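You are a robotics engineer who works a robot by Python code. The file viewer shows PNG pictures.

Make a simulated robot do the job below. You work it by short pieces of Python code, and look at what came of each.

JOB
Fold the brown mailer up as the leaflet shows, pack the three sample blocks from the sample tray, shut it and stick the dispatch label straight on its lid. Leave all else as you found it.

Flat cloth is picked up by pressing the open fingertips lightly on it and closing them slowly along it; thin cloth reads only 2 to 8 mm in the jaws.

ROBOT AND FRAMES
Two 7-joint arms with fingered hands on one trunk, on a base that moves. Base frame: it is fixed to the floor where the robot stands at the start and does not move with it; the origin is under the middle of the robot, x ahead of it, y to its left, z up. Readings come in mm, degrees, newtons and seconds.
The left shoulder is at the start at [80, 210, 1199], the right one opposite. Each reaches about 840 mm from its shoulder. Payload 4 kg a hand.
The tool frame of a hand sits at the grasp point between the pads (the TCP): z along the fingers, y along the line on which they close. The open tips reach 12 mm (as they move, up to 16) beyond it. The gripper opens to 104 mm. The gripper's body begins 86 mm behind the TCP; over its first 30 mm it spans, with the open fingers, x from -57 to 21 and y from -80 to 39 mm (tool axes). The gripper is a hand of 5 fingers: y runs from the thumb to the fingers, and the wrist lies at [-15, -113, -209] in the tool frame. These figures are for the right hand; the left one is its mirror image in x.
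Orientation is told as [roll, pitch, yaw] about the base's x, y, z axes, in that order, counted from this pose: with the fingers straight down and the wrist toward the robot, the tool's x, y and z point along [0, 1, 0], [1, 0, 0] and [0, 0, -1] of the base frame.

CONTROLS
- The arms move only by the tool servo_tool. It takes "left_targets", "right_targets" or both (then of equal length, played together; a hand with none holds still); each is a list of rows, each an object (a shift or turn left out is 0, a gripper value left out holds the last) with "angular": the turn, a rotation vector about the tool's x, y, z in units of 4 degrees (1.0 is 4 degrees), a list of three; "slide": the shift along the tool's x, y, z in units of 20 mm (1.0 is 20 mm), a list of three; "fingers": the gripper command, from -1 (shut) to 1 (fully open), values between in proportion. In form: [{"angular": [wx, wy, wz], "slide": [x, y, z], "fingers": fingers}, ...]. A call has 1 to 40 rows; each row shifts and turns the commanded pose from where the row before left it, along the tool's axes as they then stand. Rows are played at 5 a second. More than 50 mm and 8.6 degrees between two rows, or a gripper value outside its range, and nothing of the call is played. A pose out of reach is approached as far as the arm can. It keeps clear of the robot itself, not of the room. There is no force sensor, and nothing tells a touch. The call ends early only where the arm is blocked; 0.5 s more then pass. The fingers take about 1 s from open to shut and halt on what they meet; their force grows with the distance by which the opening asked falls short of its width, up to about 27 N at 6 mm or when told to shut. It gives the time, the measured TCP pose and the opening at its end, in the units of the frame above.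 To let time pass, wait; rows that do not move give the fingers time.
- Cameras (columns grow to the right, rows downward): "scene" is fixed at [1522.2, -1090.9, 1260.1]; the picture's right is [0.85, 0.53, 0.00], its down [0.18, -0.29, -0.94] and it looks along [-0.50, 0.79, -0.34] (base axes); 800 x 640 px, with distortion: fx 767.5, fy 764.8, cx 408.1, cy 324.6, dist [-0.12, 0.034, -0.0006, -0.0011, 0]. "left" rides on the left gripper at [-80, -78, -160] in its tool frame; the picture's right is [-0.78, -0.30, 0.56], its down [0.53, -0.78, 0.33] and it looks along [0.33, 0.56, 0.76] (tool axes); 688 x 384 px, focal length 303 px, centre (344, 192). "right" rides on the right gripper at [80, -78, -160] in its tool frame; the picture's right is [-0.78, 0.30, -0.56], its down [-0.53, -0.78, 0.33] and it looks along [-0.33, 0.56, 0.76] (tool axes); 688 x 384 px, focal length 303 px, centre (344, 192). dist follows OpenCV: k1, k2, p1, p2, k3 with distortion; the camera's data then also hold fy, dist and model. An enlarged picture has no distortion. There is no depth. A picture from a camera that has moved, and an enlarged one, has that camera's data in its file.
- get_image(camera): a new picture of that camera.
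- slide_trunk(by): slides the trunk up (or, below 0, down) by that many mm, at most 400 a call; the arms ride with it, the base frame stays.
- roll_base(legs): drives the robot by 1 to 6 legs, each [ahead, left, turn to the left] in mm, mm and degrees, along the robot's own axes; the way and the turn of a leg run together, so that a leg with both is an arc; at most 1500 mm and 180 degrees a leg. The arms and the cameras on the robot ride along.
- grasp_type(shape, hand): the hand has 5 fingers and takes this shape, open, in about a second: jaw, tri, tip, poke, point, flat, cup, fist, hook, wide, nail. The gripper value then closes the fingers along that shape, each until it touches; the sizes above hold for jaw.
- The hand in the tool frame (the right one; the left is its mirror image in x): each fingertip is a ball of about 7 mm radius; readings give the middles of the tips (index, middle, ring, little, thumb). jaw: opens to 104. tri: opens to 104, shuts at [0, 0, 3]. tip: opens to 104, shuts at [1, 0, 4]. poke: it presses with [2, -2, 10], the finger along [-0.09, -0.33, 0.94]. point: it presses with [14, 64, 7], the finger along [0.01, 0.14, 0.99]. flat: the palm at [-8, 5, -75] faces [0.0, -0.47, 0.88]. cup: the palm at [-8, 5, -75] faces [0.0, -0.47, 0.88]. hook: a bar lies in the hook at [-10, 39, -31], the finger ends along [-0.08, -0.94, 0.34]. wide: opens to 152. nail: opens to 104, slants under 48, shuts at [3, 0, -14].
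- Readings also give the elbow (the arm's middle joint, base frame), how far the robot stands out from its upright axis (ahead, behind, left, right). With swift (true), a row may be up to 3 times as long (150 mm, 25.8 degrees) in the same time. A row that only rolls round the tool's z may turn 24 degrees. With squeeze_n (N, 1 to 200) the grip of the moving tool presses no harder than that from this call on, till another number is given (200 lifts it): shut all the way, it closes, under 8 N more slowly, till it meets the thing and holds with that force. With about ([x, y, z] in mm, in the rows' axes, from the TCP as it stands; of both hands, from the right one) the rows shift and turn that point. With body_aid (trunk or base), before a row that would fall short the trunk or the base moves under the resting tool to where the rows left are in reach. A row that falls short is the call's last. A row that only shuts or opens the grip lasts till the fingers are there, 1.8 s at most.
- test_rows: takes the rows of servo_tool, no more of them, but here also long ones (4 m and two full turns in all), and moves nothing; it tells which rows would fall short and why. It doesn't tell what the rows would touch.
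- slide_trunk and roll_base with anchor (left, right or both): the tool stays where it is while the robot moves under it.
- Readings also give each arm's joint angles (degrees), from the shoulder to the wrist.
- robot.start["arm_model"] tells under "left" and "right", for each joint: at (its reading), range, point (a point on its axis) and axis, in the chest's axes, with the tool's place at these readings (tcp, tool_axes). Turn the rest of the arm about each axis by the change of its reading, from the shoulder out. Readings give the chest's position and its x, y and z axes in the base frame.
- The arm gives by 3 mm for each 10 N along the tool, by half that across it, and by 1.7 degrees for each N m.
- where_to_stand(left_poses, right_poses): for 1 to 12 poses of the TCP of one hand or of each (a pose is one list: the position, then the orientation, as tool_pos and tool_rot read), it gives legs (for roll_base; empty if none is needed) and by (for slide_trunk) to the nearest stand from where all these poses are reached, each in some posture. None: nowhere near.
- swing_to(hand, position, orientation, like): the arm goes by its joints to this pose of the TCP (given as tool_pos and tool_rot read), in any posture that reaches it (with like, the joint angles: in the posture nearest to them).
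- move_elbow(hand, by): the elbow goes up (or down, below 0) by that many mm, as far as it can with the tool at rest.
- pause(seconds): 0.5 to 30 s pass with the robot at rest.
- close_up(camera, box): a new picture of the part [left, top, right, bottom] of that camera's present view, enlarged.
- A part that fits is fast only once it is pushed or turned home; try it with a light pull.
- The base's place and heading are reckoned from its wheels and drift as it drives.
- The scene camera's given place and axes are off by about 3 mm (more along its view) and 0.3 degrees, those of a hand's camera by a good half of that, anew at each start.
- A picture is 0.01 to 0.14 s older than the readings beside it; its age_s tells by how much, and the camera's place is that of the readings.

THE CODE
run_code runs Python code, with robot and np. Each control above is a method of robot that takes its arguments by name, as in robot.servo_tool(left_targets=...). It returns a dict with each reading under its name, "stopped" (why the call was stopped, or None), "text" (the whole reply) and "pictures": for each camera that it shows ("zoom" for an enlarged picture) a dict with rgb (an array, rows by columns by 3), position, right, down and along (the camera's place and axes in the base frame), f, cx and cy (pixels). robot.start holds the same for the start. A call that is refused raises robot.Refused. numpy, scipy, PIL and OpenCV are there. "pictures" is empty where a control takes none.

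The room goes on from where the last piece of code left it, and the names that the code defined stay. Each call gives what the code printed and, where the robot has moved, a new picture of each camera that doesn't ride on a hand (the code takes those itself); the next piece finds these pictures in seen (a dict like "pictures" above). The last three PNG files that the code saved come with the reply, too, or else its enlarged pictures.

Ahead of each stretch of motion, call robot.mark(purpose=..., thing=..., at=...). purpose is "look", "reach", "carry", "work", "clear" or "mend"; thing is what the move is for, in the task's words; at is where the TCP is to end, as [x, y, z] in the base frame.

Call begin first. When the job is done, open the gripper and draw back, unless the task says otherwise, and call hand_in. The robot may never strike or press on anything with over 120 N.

Request:
begin()

```text
The code runs in /workdir/runs/start0.
time: 0.0
left_tool_pos: [401.8, 223.5, 970.3]
left_tool_rot: [0.0, 0.1, 0.0]
left_grip_width: 103.7
left_shape: jaw
left_fingertips: [[-6.4, 57.9, 2.3], [11.2, 58.9, 4.1], [28.6, 60.0, -0.2], [42.4, 56.9, -19.4], [0.2, -59.3, 1.8]]
left_joint angles: [2.4, 19.0, 6.0, 131.7, 3.6, -113.9, -6.2]
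left_elbow: [159.1, 208.4, 910.3]
right_tool_pos: [475.1, -182.0, 1010.5]
right_tool_rot: [0.0, 0.1, 0.0]
right_grip_width: 103.8
right_shape: jaw
right_fingertips: [[6.5, 57.8, 3.3], [-10.9, 59.1, 4.1], [-28.1, 58.8, -0.1], [-42.8, 57.4, -18.9], [-0.6, -59.2, 2.4]]
right_joint angles: [14.1, 37.9, -19.7, 116.9, 9.4, -115.3, 12.6]
right_elbow: [243.6, -258.2, 951.8]
trunk travel left (down, up): [-574.0, 266.0]
robot x, y, heading: [-0.6, 2.7, 0.0]
stands out: [551.0, 270.0, 286.0, 312.0]
chest position: [2.2, 0.7, 1200.0]
chest axes: [[1.0, 0.0, -0.0022], [0.0, 1.0, 0.0], [0.0022, 0.0, 1.0]]
at 0 s; pictures: scene
```

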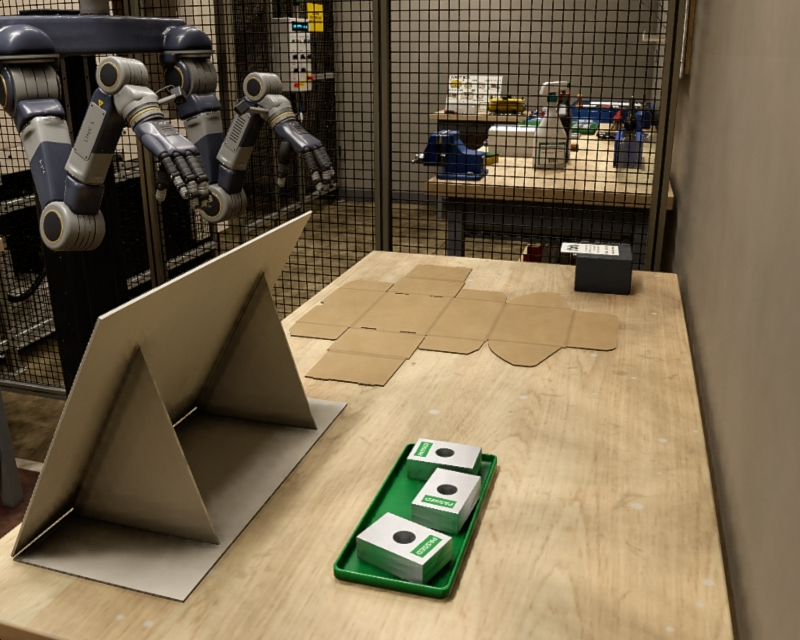

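```python
from PIL import Image
import cv2, json
print(robot.start.keys())
print(robot.start['arm_model'])
def save(p,name,scale=1):
    im=Image.fromarray(p['rgb'])
    if scale!=1: im=im.resize((int(im.width*scale),int(im.height*scale)),Image.LANCZOS)
    im.save(name)
L=robot.get_image(camera='left'); R=robot.get_image(camera='right')
print(L['text'])
print({k:v for k,v in L['pictures']['left'].items() if k!='rgb'})
print({k:v for k,v in robot.start['pictures']['scene'].items() if k!='rgb'})
save(L['pictures']['left'],'l.png',2); save(R['pictures']['right'],'r.png',2)
```

```text
dict_keys(['stopped', 'text', 'time', 'left_tool_pos', 'left_tool_rot', 'left_grip_width', 'left_shape', 'left_fingertips', 'left_joint angles', 'left_elbow', 'right_tool_pos', 'right_tool_rot', 'right_grip_width', 'right_shape', 'right_fingertips', 'right_joint angles', 'right_elbow', 'trunk travel left (down, up)', 'robot x, y, heading', 'stands out', 'chest position', 'chest axes', 'pictures', 'arm_model'])
{'left': {'at': [2.37, 19.02, 6.01, 131.7, 3.58, -113.87, -6.16], 'range': [[-107.0, 107.0], [-66.0, 124.0], [-147.0, 147.0], [2.0, 147.0], [-164.0, 164.0], [-115.0, 115.0], [-172.0, 172.0]], 'point': [[77.2, 210.0, 70.3], [77.4, 210.0, 0.3], [106.9, 211.2, -84.8], [157.0, 211.2, -289.7], [185.7, 218.5, -196.2], [283.6, 238.5, -18.3], [325.9, 238.5, -74.1]], 'axis': [[-0.0022, 0.0, 1.0], [0.0413, -0.9991, 0.0001], [-0.3277, -0.0134, 0.9447], [0.1398, -0.9896, 0.0344], [-0.4797, -0.0981, -0.8719], [0.0855, -0.9942, 0.0648], [-0.6044, 0.0, 0.7966]], 'slides': [False, False, False, False, False, False, False], 'tcp': [397.7, 223.5, -227.2], 'tool_axes': [[0.0, 1.0, 0.0], [1.0, 0.0, 0.0033], [0.0033, 0.0, -1.0]]}, 'right': {'at': [14.1, 37.9, -19.69, 116.88, 9.43, -115.29, 12.63], 'range':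 [[-107.0, 107.0], [-66.0, 124.0], [-147.0, 147.0], [2.0, 147.0], [-164.0, 164.0], [-115.0, 115.0], [-172.0, 172.0]], 'point': [[77.2, -210.0, 70.3], [77.4, -210.0, 0.3], [131.2, -223.5, -70.6], [240.6, -257.8, -247.7], [265.4, -237.5, -155.0], [356.1, -197.2, 23.2], [398.4, -197.1, -32.5]], 'axis': [[0.0022, 0.0, -1.0], [-0.2437, -0.9699, -0.0005], [0.5975, -0.1497, -0.7878], [0.0279, -0.9779, 0.207], [0.4447, 0.1976, 0.8736], [0.1743, -0.9758, 0.1321], [0.6044, 0.0001, -0.7967]], 'slides': [False, False, False, False, False, False, False], 'tcp': [470.2, -182.1, -185.6], 'tool_axes': [[-0.0001, 1.0, 0.0001], [1.0, 0.0001, 0.0033], [0.0033, 0.0001, -1.0]]}}
taken
{'position': array([ 324.3,  142.9, 1129.7]), 'right': array([-0.2974, -0.7759, -0.5564]), 'down': array([-0.7766,  0.5356, -0.3317]), 'along': array([ 0.5554,  0.3334, -0.7618]), 'f': 303.2, 'cx': 344.0, 'cy': 192.0, 'age_s': 0.033}
{'position': array([ 1522.2, -1090.9,  1260.1]), 'right': array([0.8452, 0.5345, 0.    ]), 'down': array([ 0.1836, -0.2903, -0.9392]), 'along': array([-0.5019,  0.7938, -0.3435]), 'f': 767.5, 'cx': 408.1, 'cy': 324.6, 'fy': 764.8, 'dist': array([-0.12  ,  0.034 , -0.0006, -0.0011,  0.    ]), 'model': 'radial', 'age_s': 0.026}
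at 0 s; pictures: l.png, r.png
```

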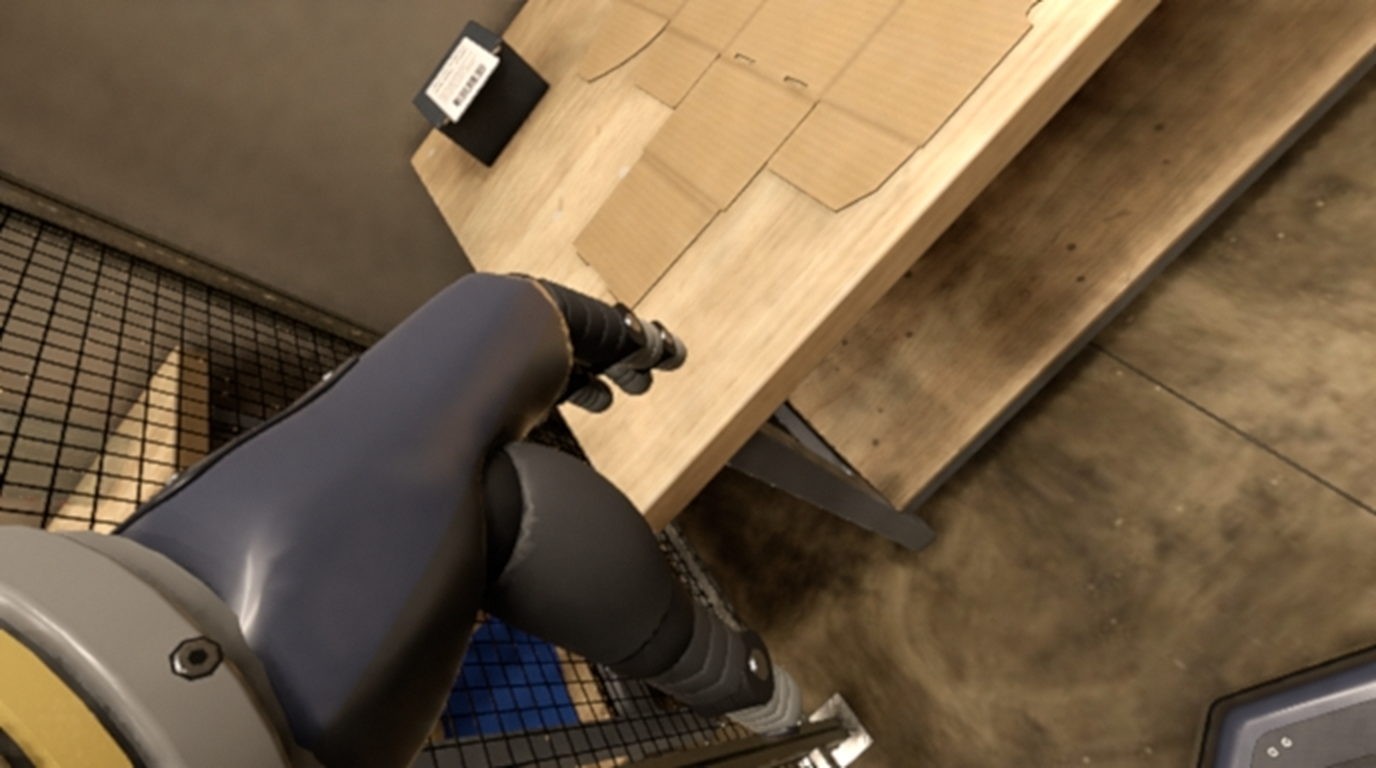

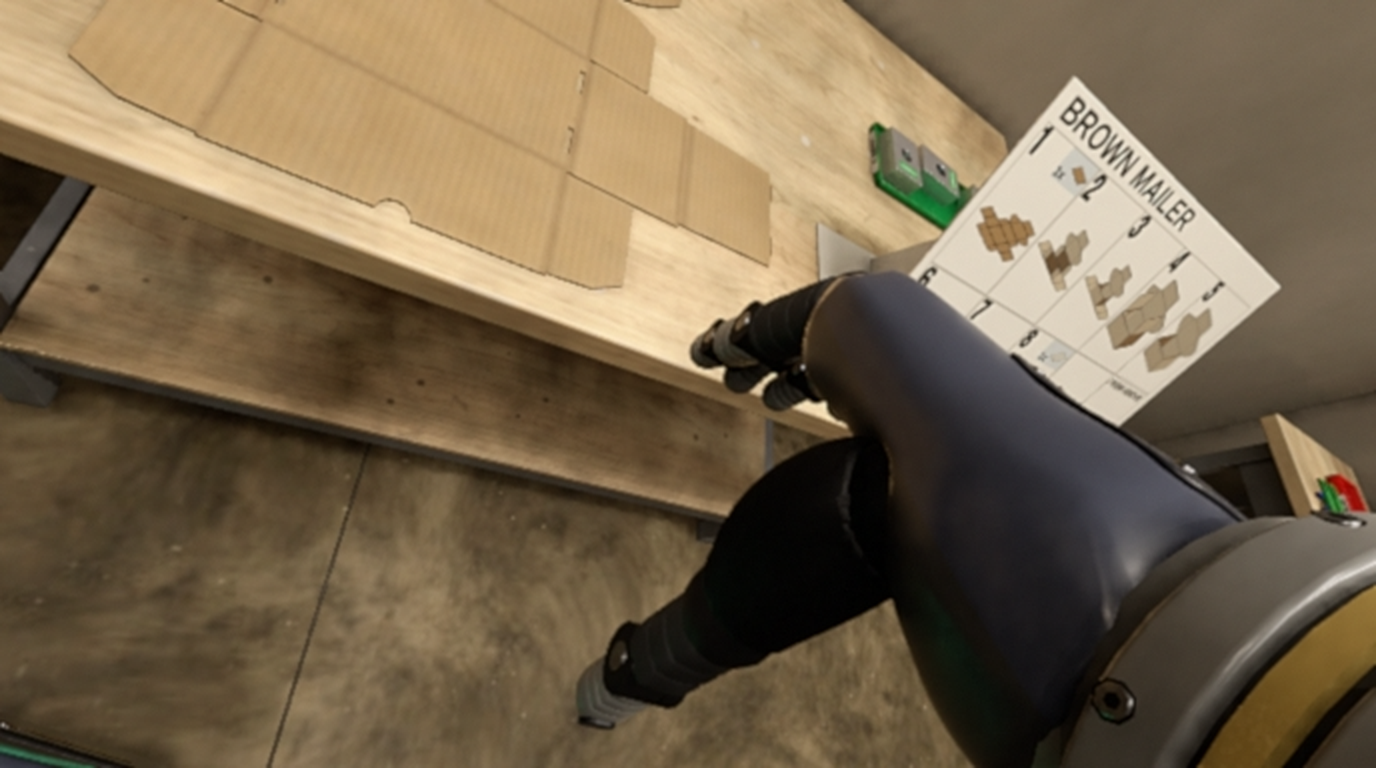

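```python
z=robot.close_up(camera='right',box=[440,30,650,220]); p=z['pictures']['zoom']; print(p['rgb'].shape, {k:v for k,v in p.items() if k!='rgb'})
save(p,'z1.png')
z=robot.close_up(camera='scene',box=[280,230,640,410]); p=z['pictures']['zoom']; print(p['rgb'].shape, {k:v for k,v in p.items() if k!='rgb'})
save(p,'z2.png')
```

```text
(384, 688, 3) {'position': array([ 397.4,  -99.9, 1170.8]), 'right': array([ 0.2962, -0.7768,  0.5557]), 'down': array([-0.7775, -0.5341, -0.3321]), 'along': array([ 0.5548, -0.3338, -0.7622]), 'f': 612.8, 'cx': -7.2, 'cy': 327.4, 'age_s': 0.031}
(640, 800, 3) {'position': array([ 1522.2, -1090.9,  1260.1]), 'right': array([0.8452, 0.5345, 0.    ]), 'down': array([ 0.1836, -0.2903, -0.9392]), 'along': array([-0.5019,  0.7938, -0.3435]), 'f': 1687.8, 'cx': 282.9, 'cy': 330.0, 'age_s': 0.026}
at 0 s; pictures: z1.png, z2.png
```

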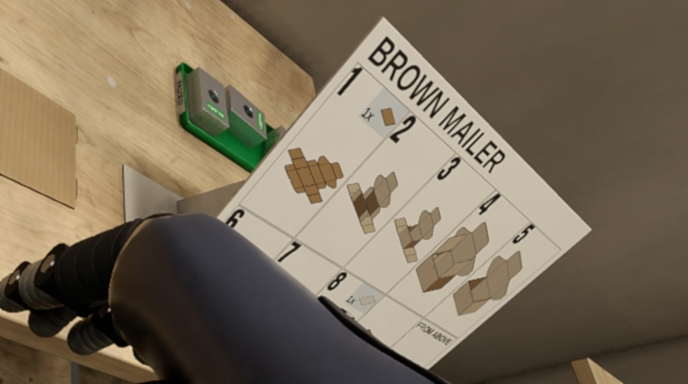

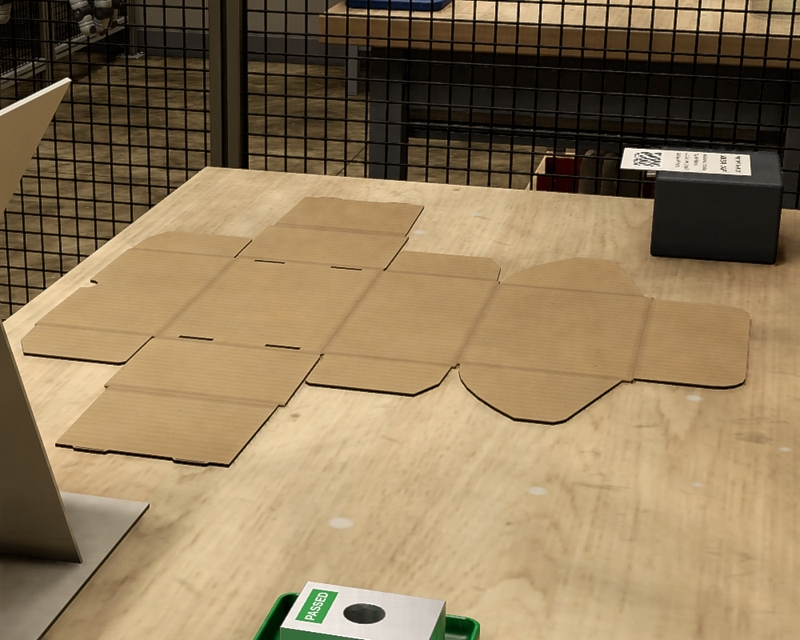

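```python
def zoom(cam,box):
    return robot.close_up(camera=cam,box=box)['pictures']['zoom']
p=zoom('right',[475,90,565,150]); save(p,'z1.png',2)
p=zoom('right',[525,125,615,190]); save(p,'z2.png',2)
p=zoom('right',[455,140,585,215]); save(p,'z3.png',2)
```

```text
at 0 s; pictures: z1.png, z2.png, z3.png
```

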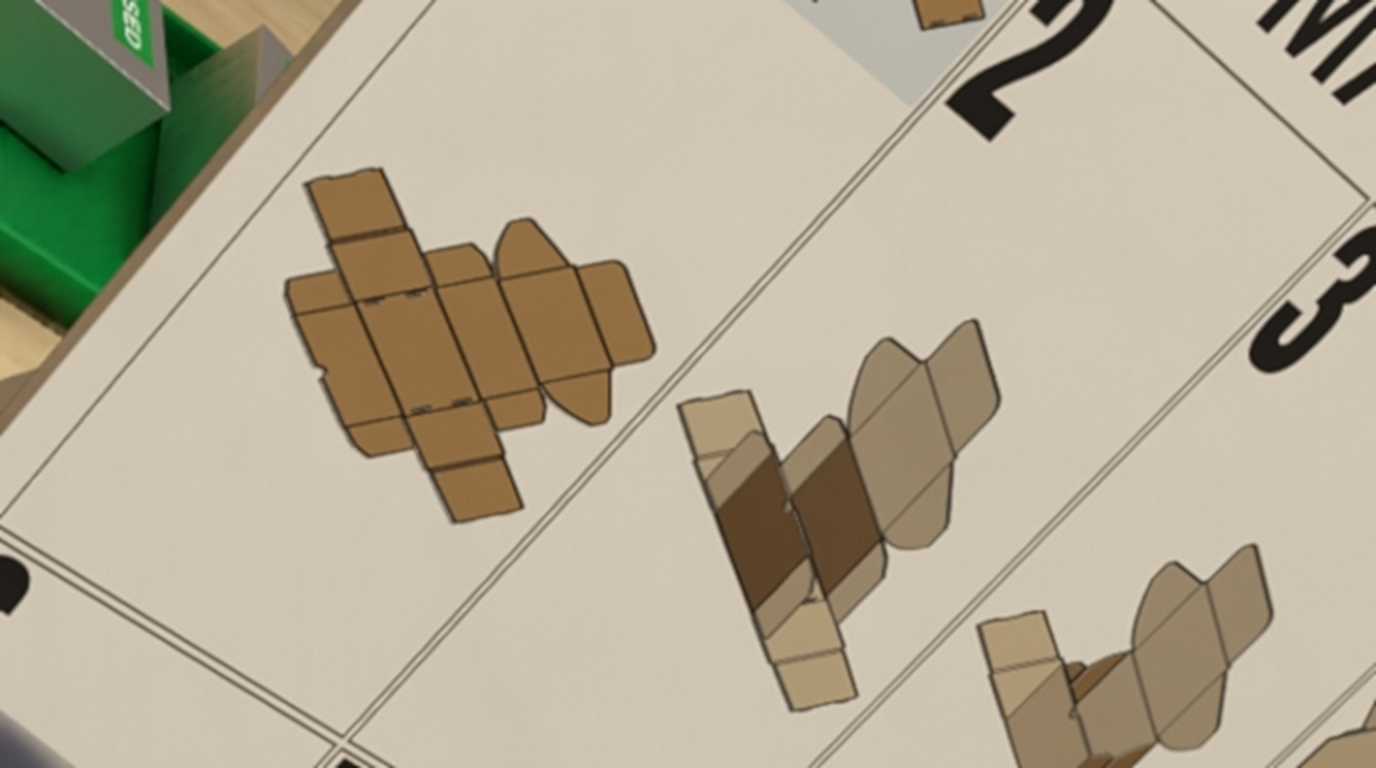

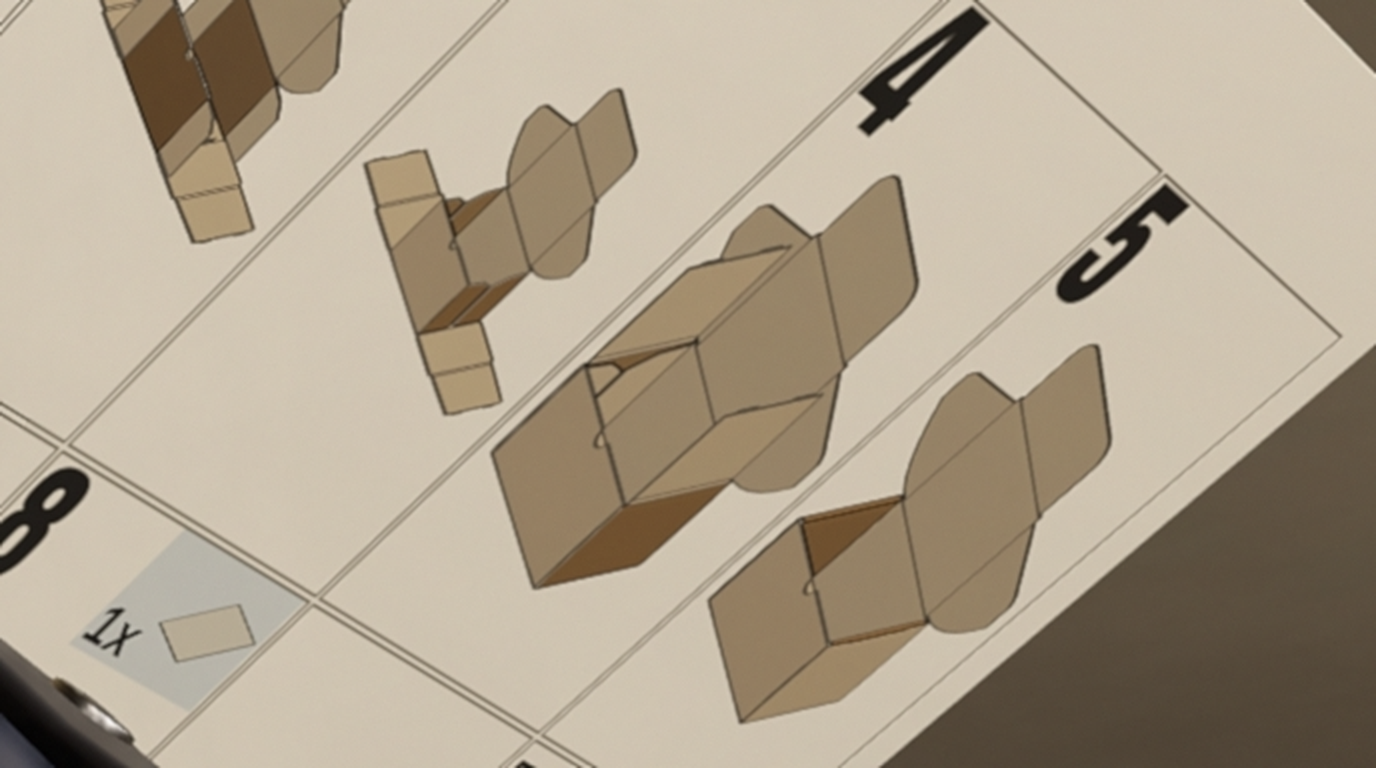

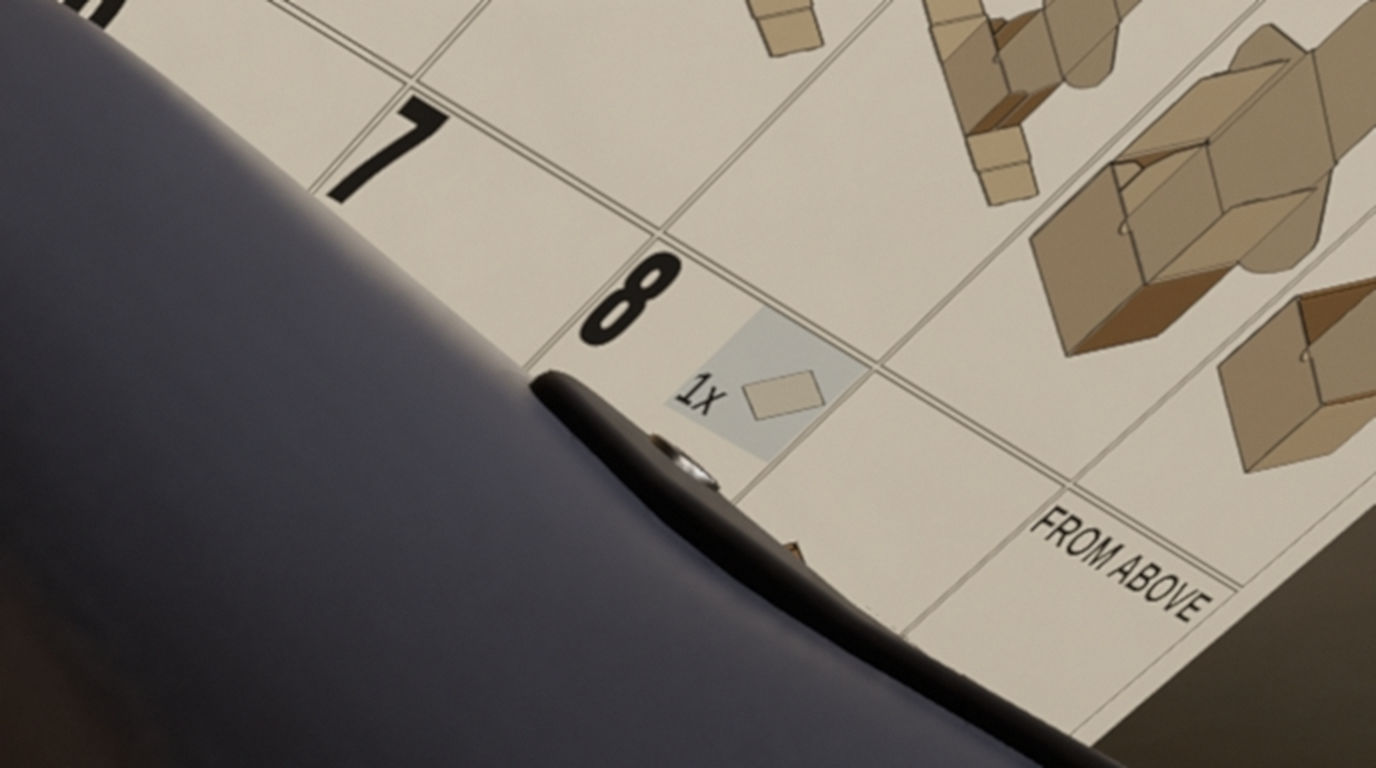

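```python
import numpy as np, cv2
from scipy.spatial.transform import Rotation as Rot
np.set_printoptions(precision=1,suppress=True,linewidth=160)
def ray(p,u,v):
    if 'dist' in p and p.get('dist') is not None:
        K=np.array([[p['f'],0,p['cx']],[0,p.get('fy',p['f']),p['cy']],[0,0,1]])
        x,y=cv2.undistortPoints(np.array([[[u,v]]],float),K,np.array(p['dist']))[0,0]
    else:
        x=(u-p['cx'])/p['f']; y=(v-p['cy'])/p['f']
    d=np.array(p['along'])+x*np.array(p['right'])+y*np.array(p['down'])
    return np.array(p['position'],float), d/np.linalg.norm(d)
def onplane(p,u,v,z=None,pt=None,n=None):
    o,d=ray(p,u,v)
    if z is not None: pt=np.array([0,0,z]); n=np.array([0,0,1.])
    t=np.dot(np.array(pt)-o,n)/np.dot(d,n); return o+t*d
def proj(p,P):
    P=np.atleast_2d(np.array(P,float))-np.array(p['position'])
    X=P@np.array(p['right']);Y=P@np.array(p['down']);Z=P@np.array(p['along'])
    x=X/Z;y=Y/Z
    if 'dist' in p and p.get('dist') is not None:
        k1,k2,p1,p2,k3=p['dist']; r2=x*x+y*y; s=1+k1*r2+k2*r2**2+k3*r2**3
        x,y=x*s+2*p1*x*y+p2*(r2+2*x*x), y*s+p1*(r2+2*y*y)+2*p2*x*y
    u=p['f']*x+p['cx']; v=p.get('fy',p['f'])*y+p['cy']
    u=np.where(Z>0,u,-1e5)
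    return np.stack([u,v],-1)
def tri(*obs):
    A=np.zeros((3,3));b=np.zeros(3);rs=[]
    for p,u,v in obs:
        o,d=ray(p,u,v);M=np.eye(3)-np.outer(d,d);A+=M;b+=M@o;rs.append((o,M))
    X=np.linalg.solve(A,b)
    return X,[round(float(np.linalg.norm(M@(X-o))),1) for o,M in rs]
def topdown(p,z,x0,x1,y0,y1,s=2,grid=50):
    # image: up = +x, left = +y
    xs=np.arange(x1,x0,-1/s); ys=np.arange(y1,y0,-1/s)
    Xg,Yg=np.meshgrid(xs,ys,indexing='ij')
    uv=proj(p,np.stack([Xg.ravel(),Yg.ravel(),np.full(Xg.size,z)],-1)).reshape(*Xg.shape,2).astype(np.float32)
    im=cv2.remap(np.ascontiguousarray(p['rgb']),uv[...,0],uv[...,1],cv2.INTER_CUBIC)
    if grid:
        for x in np.arange(np.ceil(x0/grid)*grid,x1,grid):
            r=int(round((x1-x)*s)); cv2.line(im,(0,r),(12,r),(0,0,255),1); cv2.putText(im,str(int(x)),(14,r+4),0,0.4,(0,0,255),1)
            for y in np.arange(np.ceil(y0/grid)*grid,y1,grid):
                c=int(round((y1-y)*s)); cv2.drawMarker(im,(c,r),(0,0,255),cv2.MARKER_CROSS,5,1)
        for y in np.arange(np.ceil(y0/grid)*grid,y1,grid):
            c=int(round((y1-y)*s)); cv2.putText(im,str(int(y)),(c-12,14),0,0.4,(0,0,255),1)
    return im
def sv(im,name): Image.fromarray(im).save(name)
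L0=L['pictures']['left']; R0=R['pictures']['right']; S0=robot.start['pictures']['scene']
ZS=zoom('scene',[280,230,640,410])
# right inner side panel corners
print(tri((R0,768/2,265/2),(ZS,56,445)))
print(tri((R0,771/2,188/2),(ZS,229,463)))
print(tri((R0,569/2,173/2),(ZS,153,337)))
print(tri((L0,575/2,243/2),(ZS,423,205)))
print(tri((L0,819/2,102/2),(ZS,236,257),(R0,262/2,20/2)))
print(tri((L0,836/2,210/2),(R0,70/2,55/2)))
```

```text
(array([ 841.1, -297.3,  799.8]), [0.4, 0.4])
(array([ 953.2, -268.9,  797.9]), [8.0, 8.0])
(array([773.5, -97.5, 800.6]), [0.3, 0.3])
(array([776.6, 345.6, 800.2]), [2.3, 2.3])
(array([713.2, 106.6, 800.2]), [2.5, 2.1, 0.5])
(array([612.9, 139.2, 802.7]), [0.8, 0.8])
at 0 s; pictures: 009_zoom.png
```

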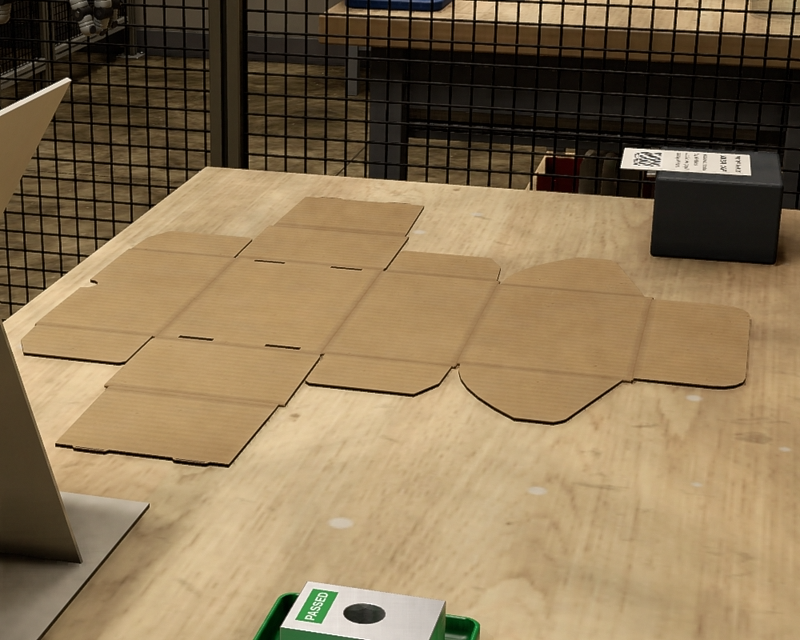

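```python
def mosaic(cam,z,x0,x1,y0,y1,s=2,tile=None,grid=50):
    pass
ZA=zoom('scene',[280,240,460,400]); ZB=zoom('scene',[450,240,630,400])
a=topdown(ZA,801,560,1330,-360,400,s=1.6,grid=0); b=topdown(ZB,801,560,1330,-360,400,s=1.6,grid=0)
m=np.where((a.sum(-1)>0)[...,None],a,b)
def addgrid(im,x0,x1,y0,y1,s,grid=50):
    im=np.ascontiguousarray(im)
    for x in np.arange(np.ceil(x0/grid)*grid,x1,grid):
        r=int(round((x1-x)*s)); cv2.putText(im,str(int(x)),(2,r+4),0,0.4,(0,0,255),1)
        for y in np.arange(np.ceil(y0/grid)*grid,y1,grid):
            c=int(round((y1-y)*s)); cv2.drawMarker(im,(c,r),(0,0,255),cv2.MARKER_CROSS,5,1)
    for y in np.arange(np.ceil(y0/grid)*grid,y1,grid):
        c=int(round((y1-y)*s)); cv2.putText(im,str(int(y)),(c-12,14),0,0.4,(0,0,255),1)
    return im
sv(addgrid(m,560,1330,-360,400,1.6),'t1.png')
sv(topdown(S0,799,500,1500,-950,600,s=0.9,grid=100),'t2.png')
```

```text
at 0 s; pictures: t1.png, t2.png
```

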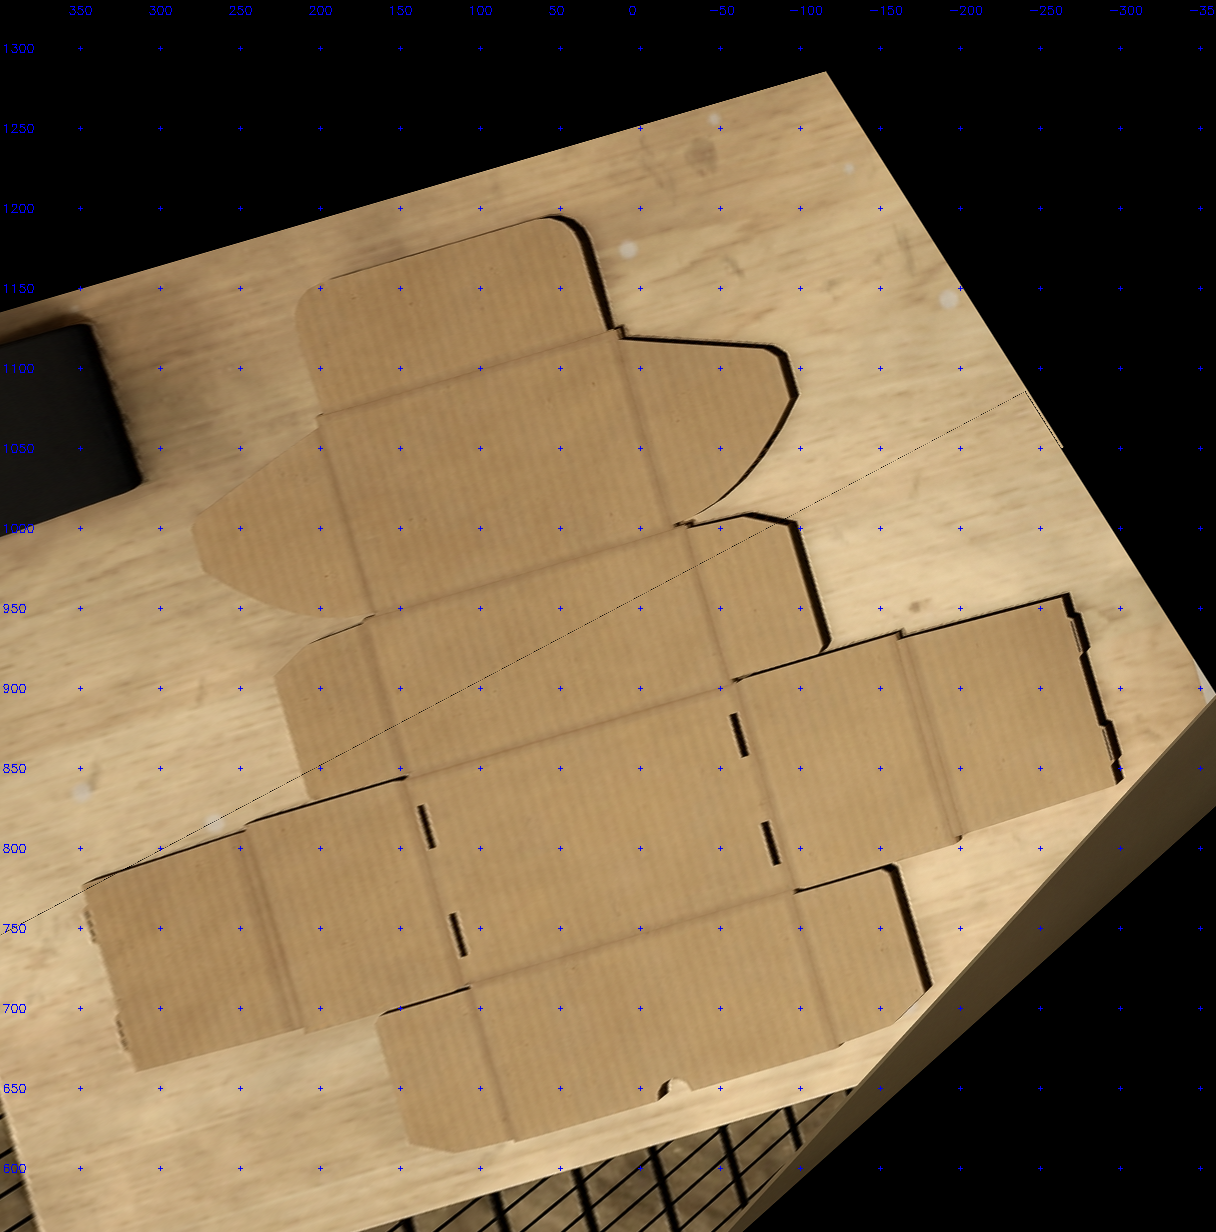

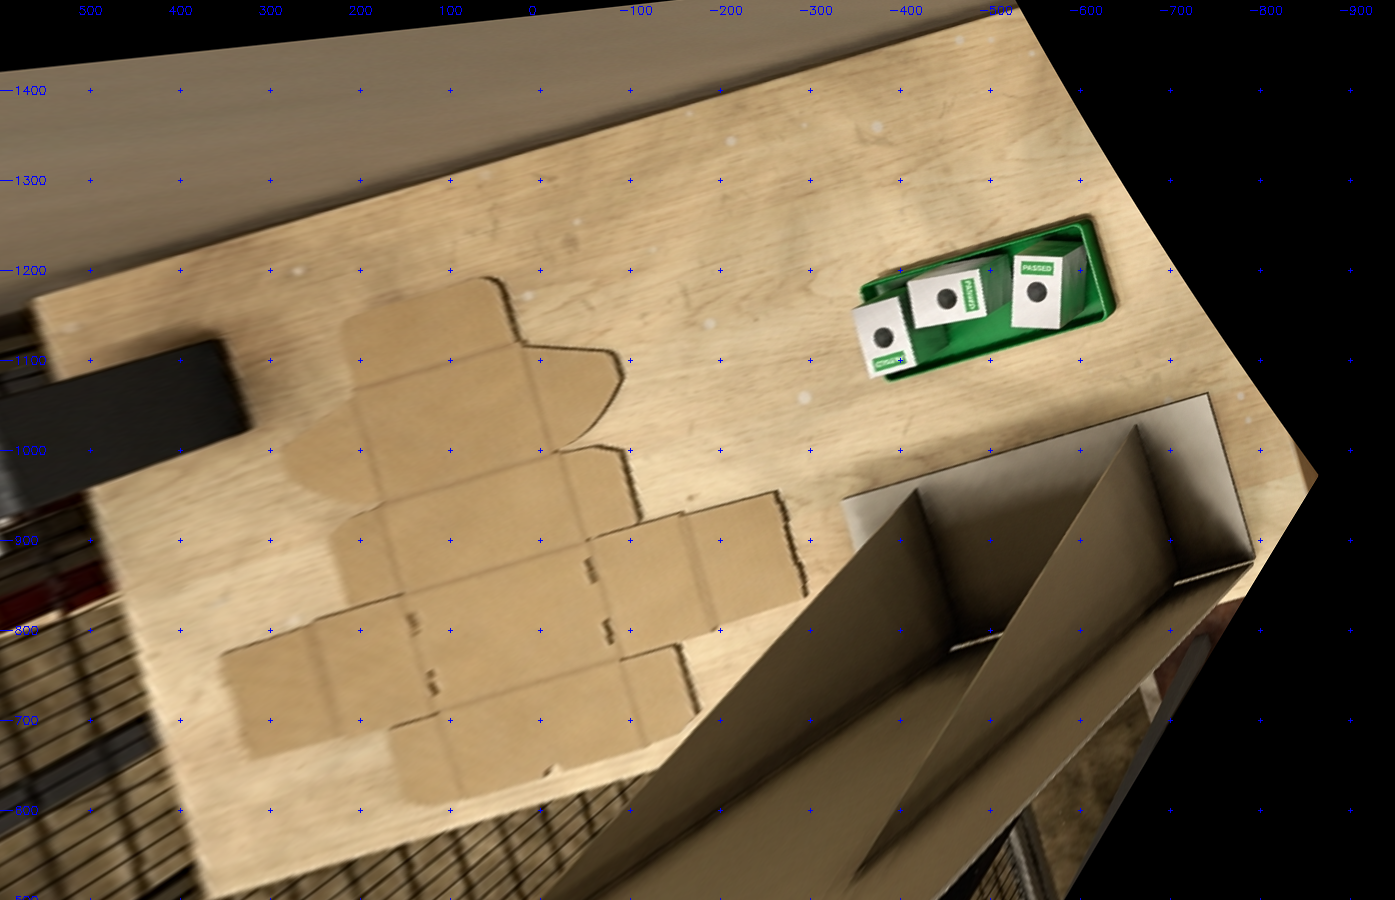

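```python
Z1=zoom('scene',[285,300,420,400]); save(Z1,'z1.png',1.5)
Z2=zoom('scene',[490,280,625,380]); save(Z2,'z2.png',1.5)
Z3=zoom('scene',[530,215,660,310]); save(Z3,'z3.png',1.5)
```

```text
at 0 s; pictures: z1.png, z2.png, z3.png
```

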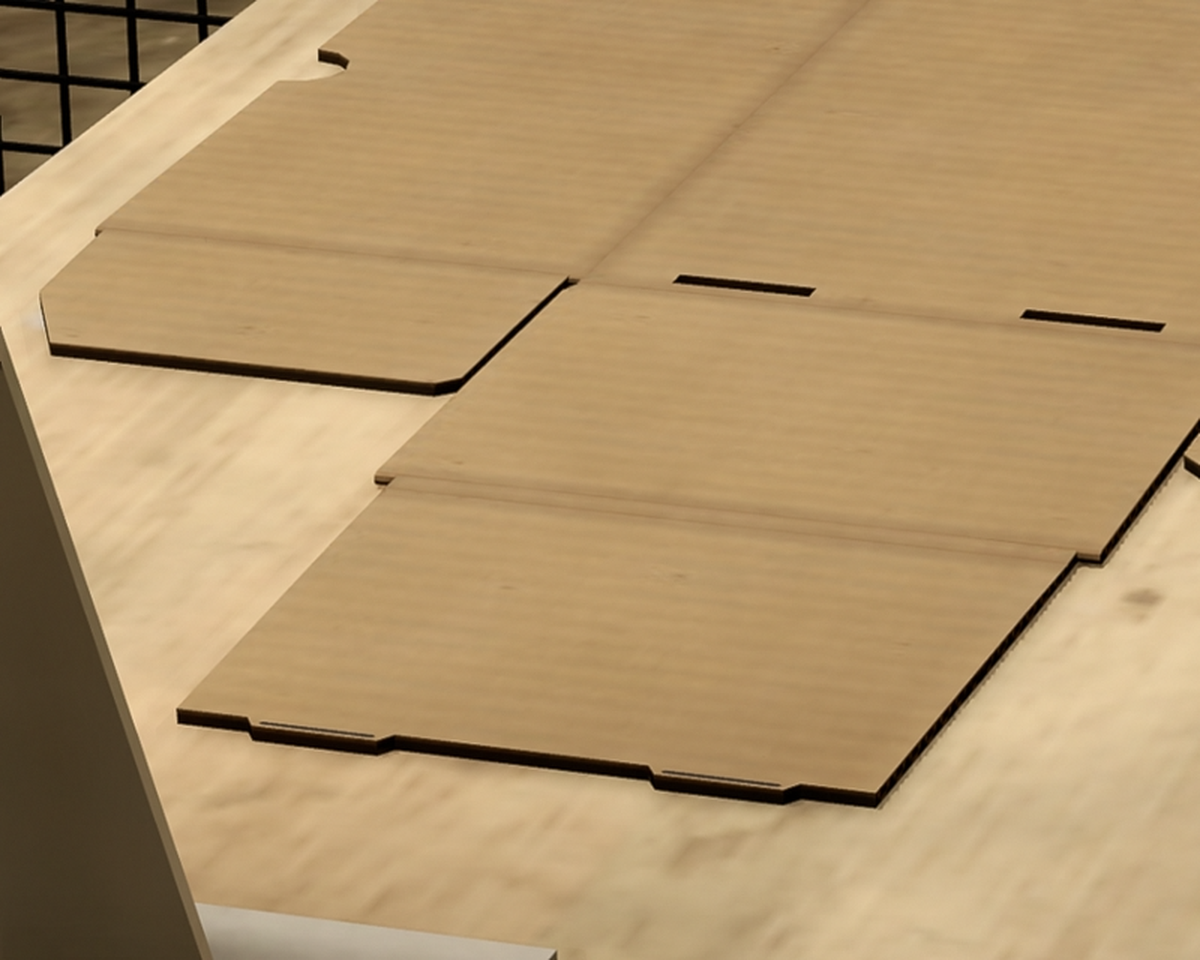

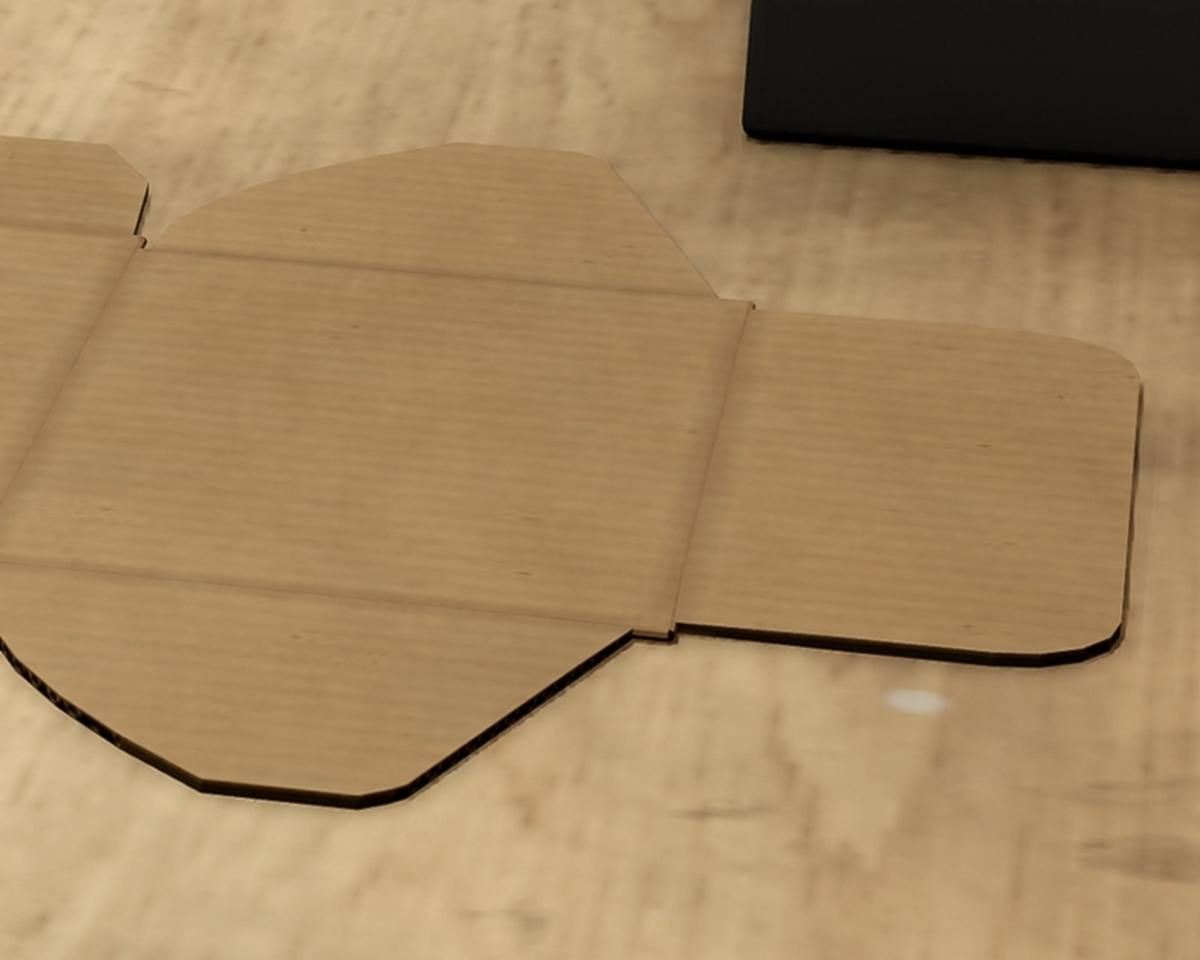

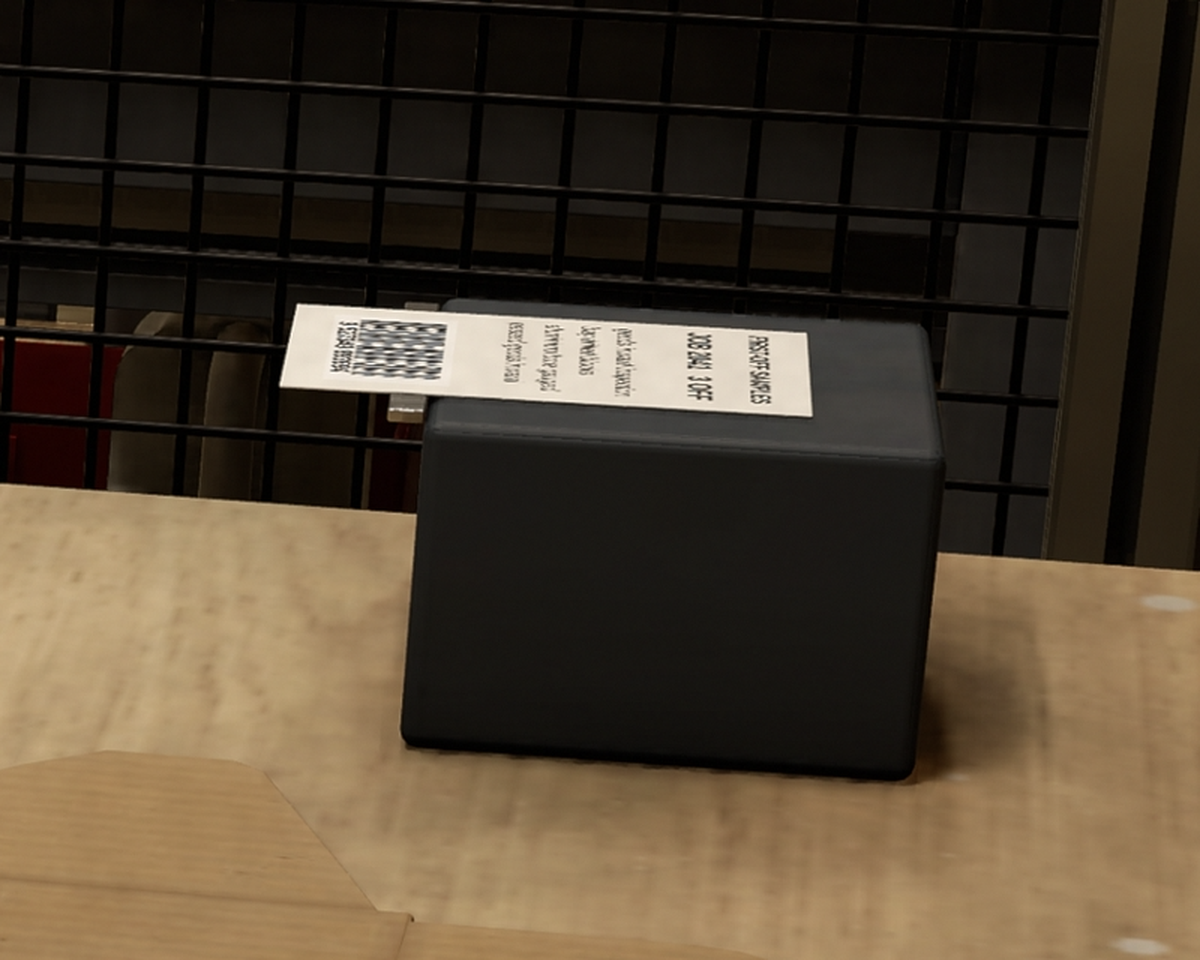

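```python
H1=zoom('scene',[85,50,225,210]); save(H1,'z1.png',1.5)
H2=zoom('scene',[225,65,355,205]); save(H2,'z2.png',1.5)
Z3=zoom('scene',[320,420,520,610]); save(Z3,'z3.png',1.5)
```

```text
at 0 s; pictures: z1.png, z2.png, z3.png
```

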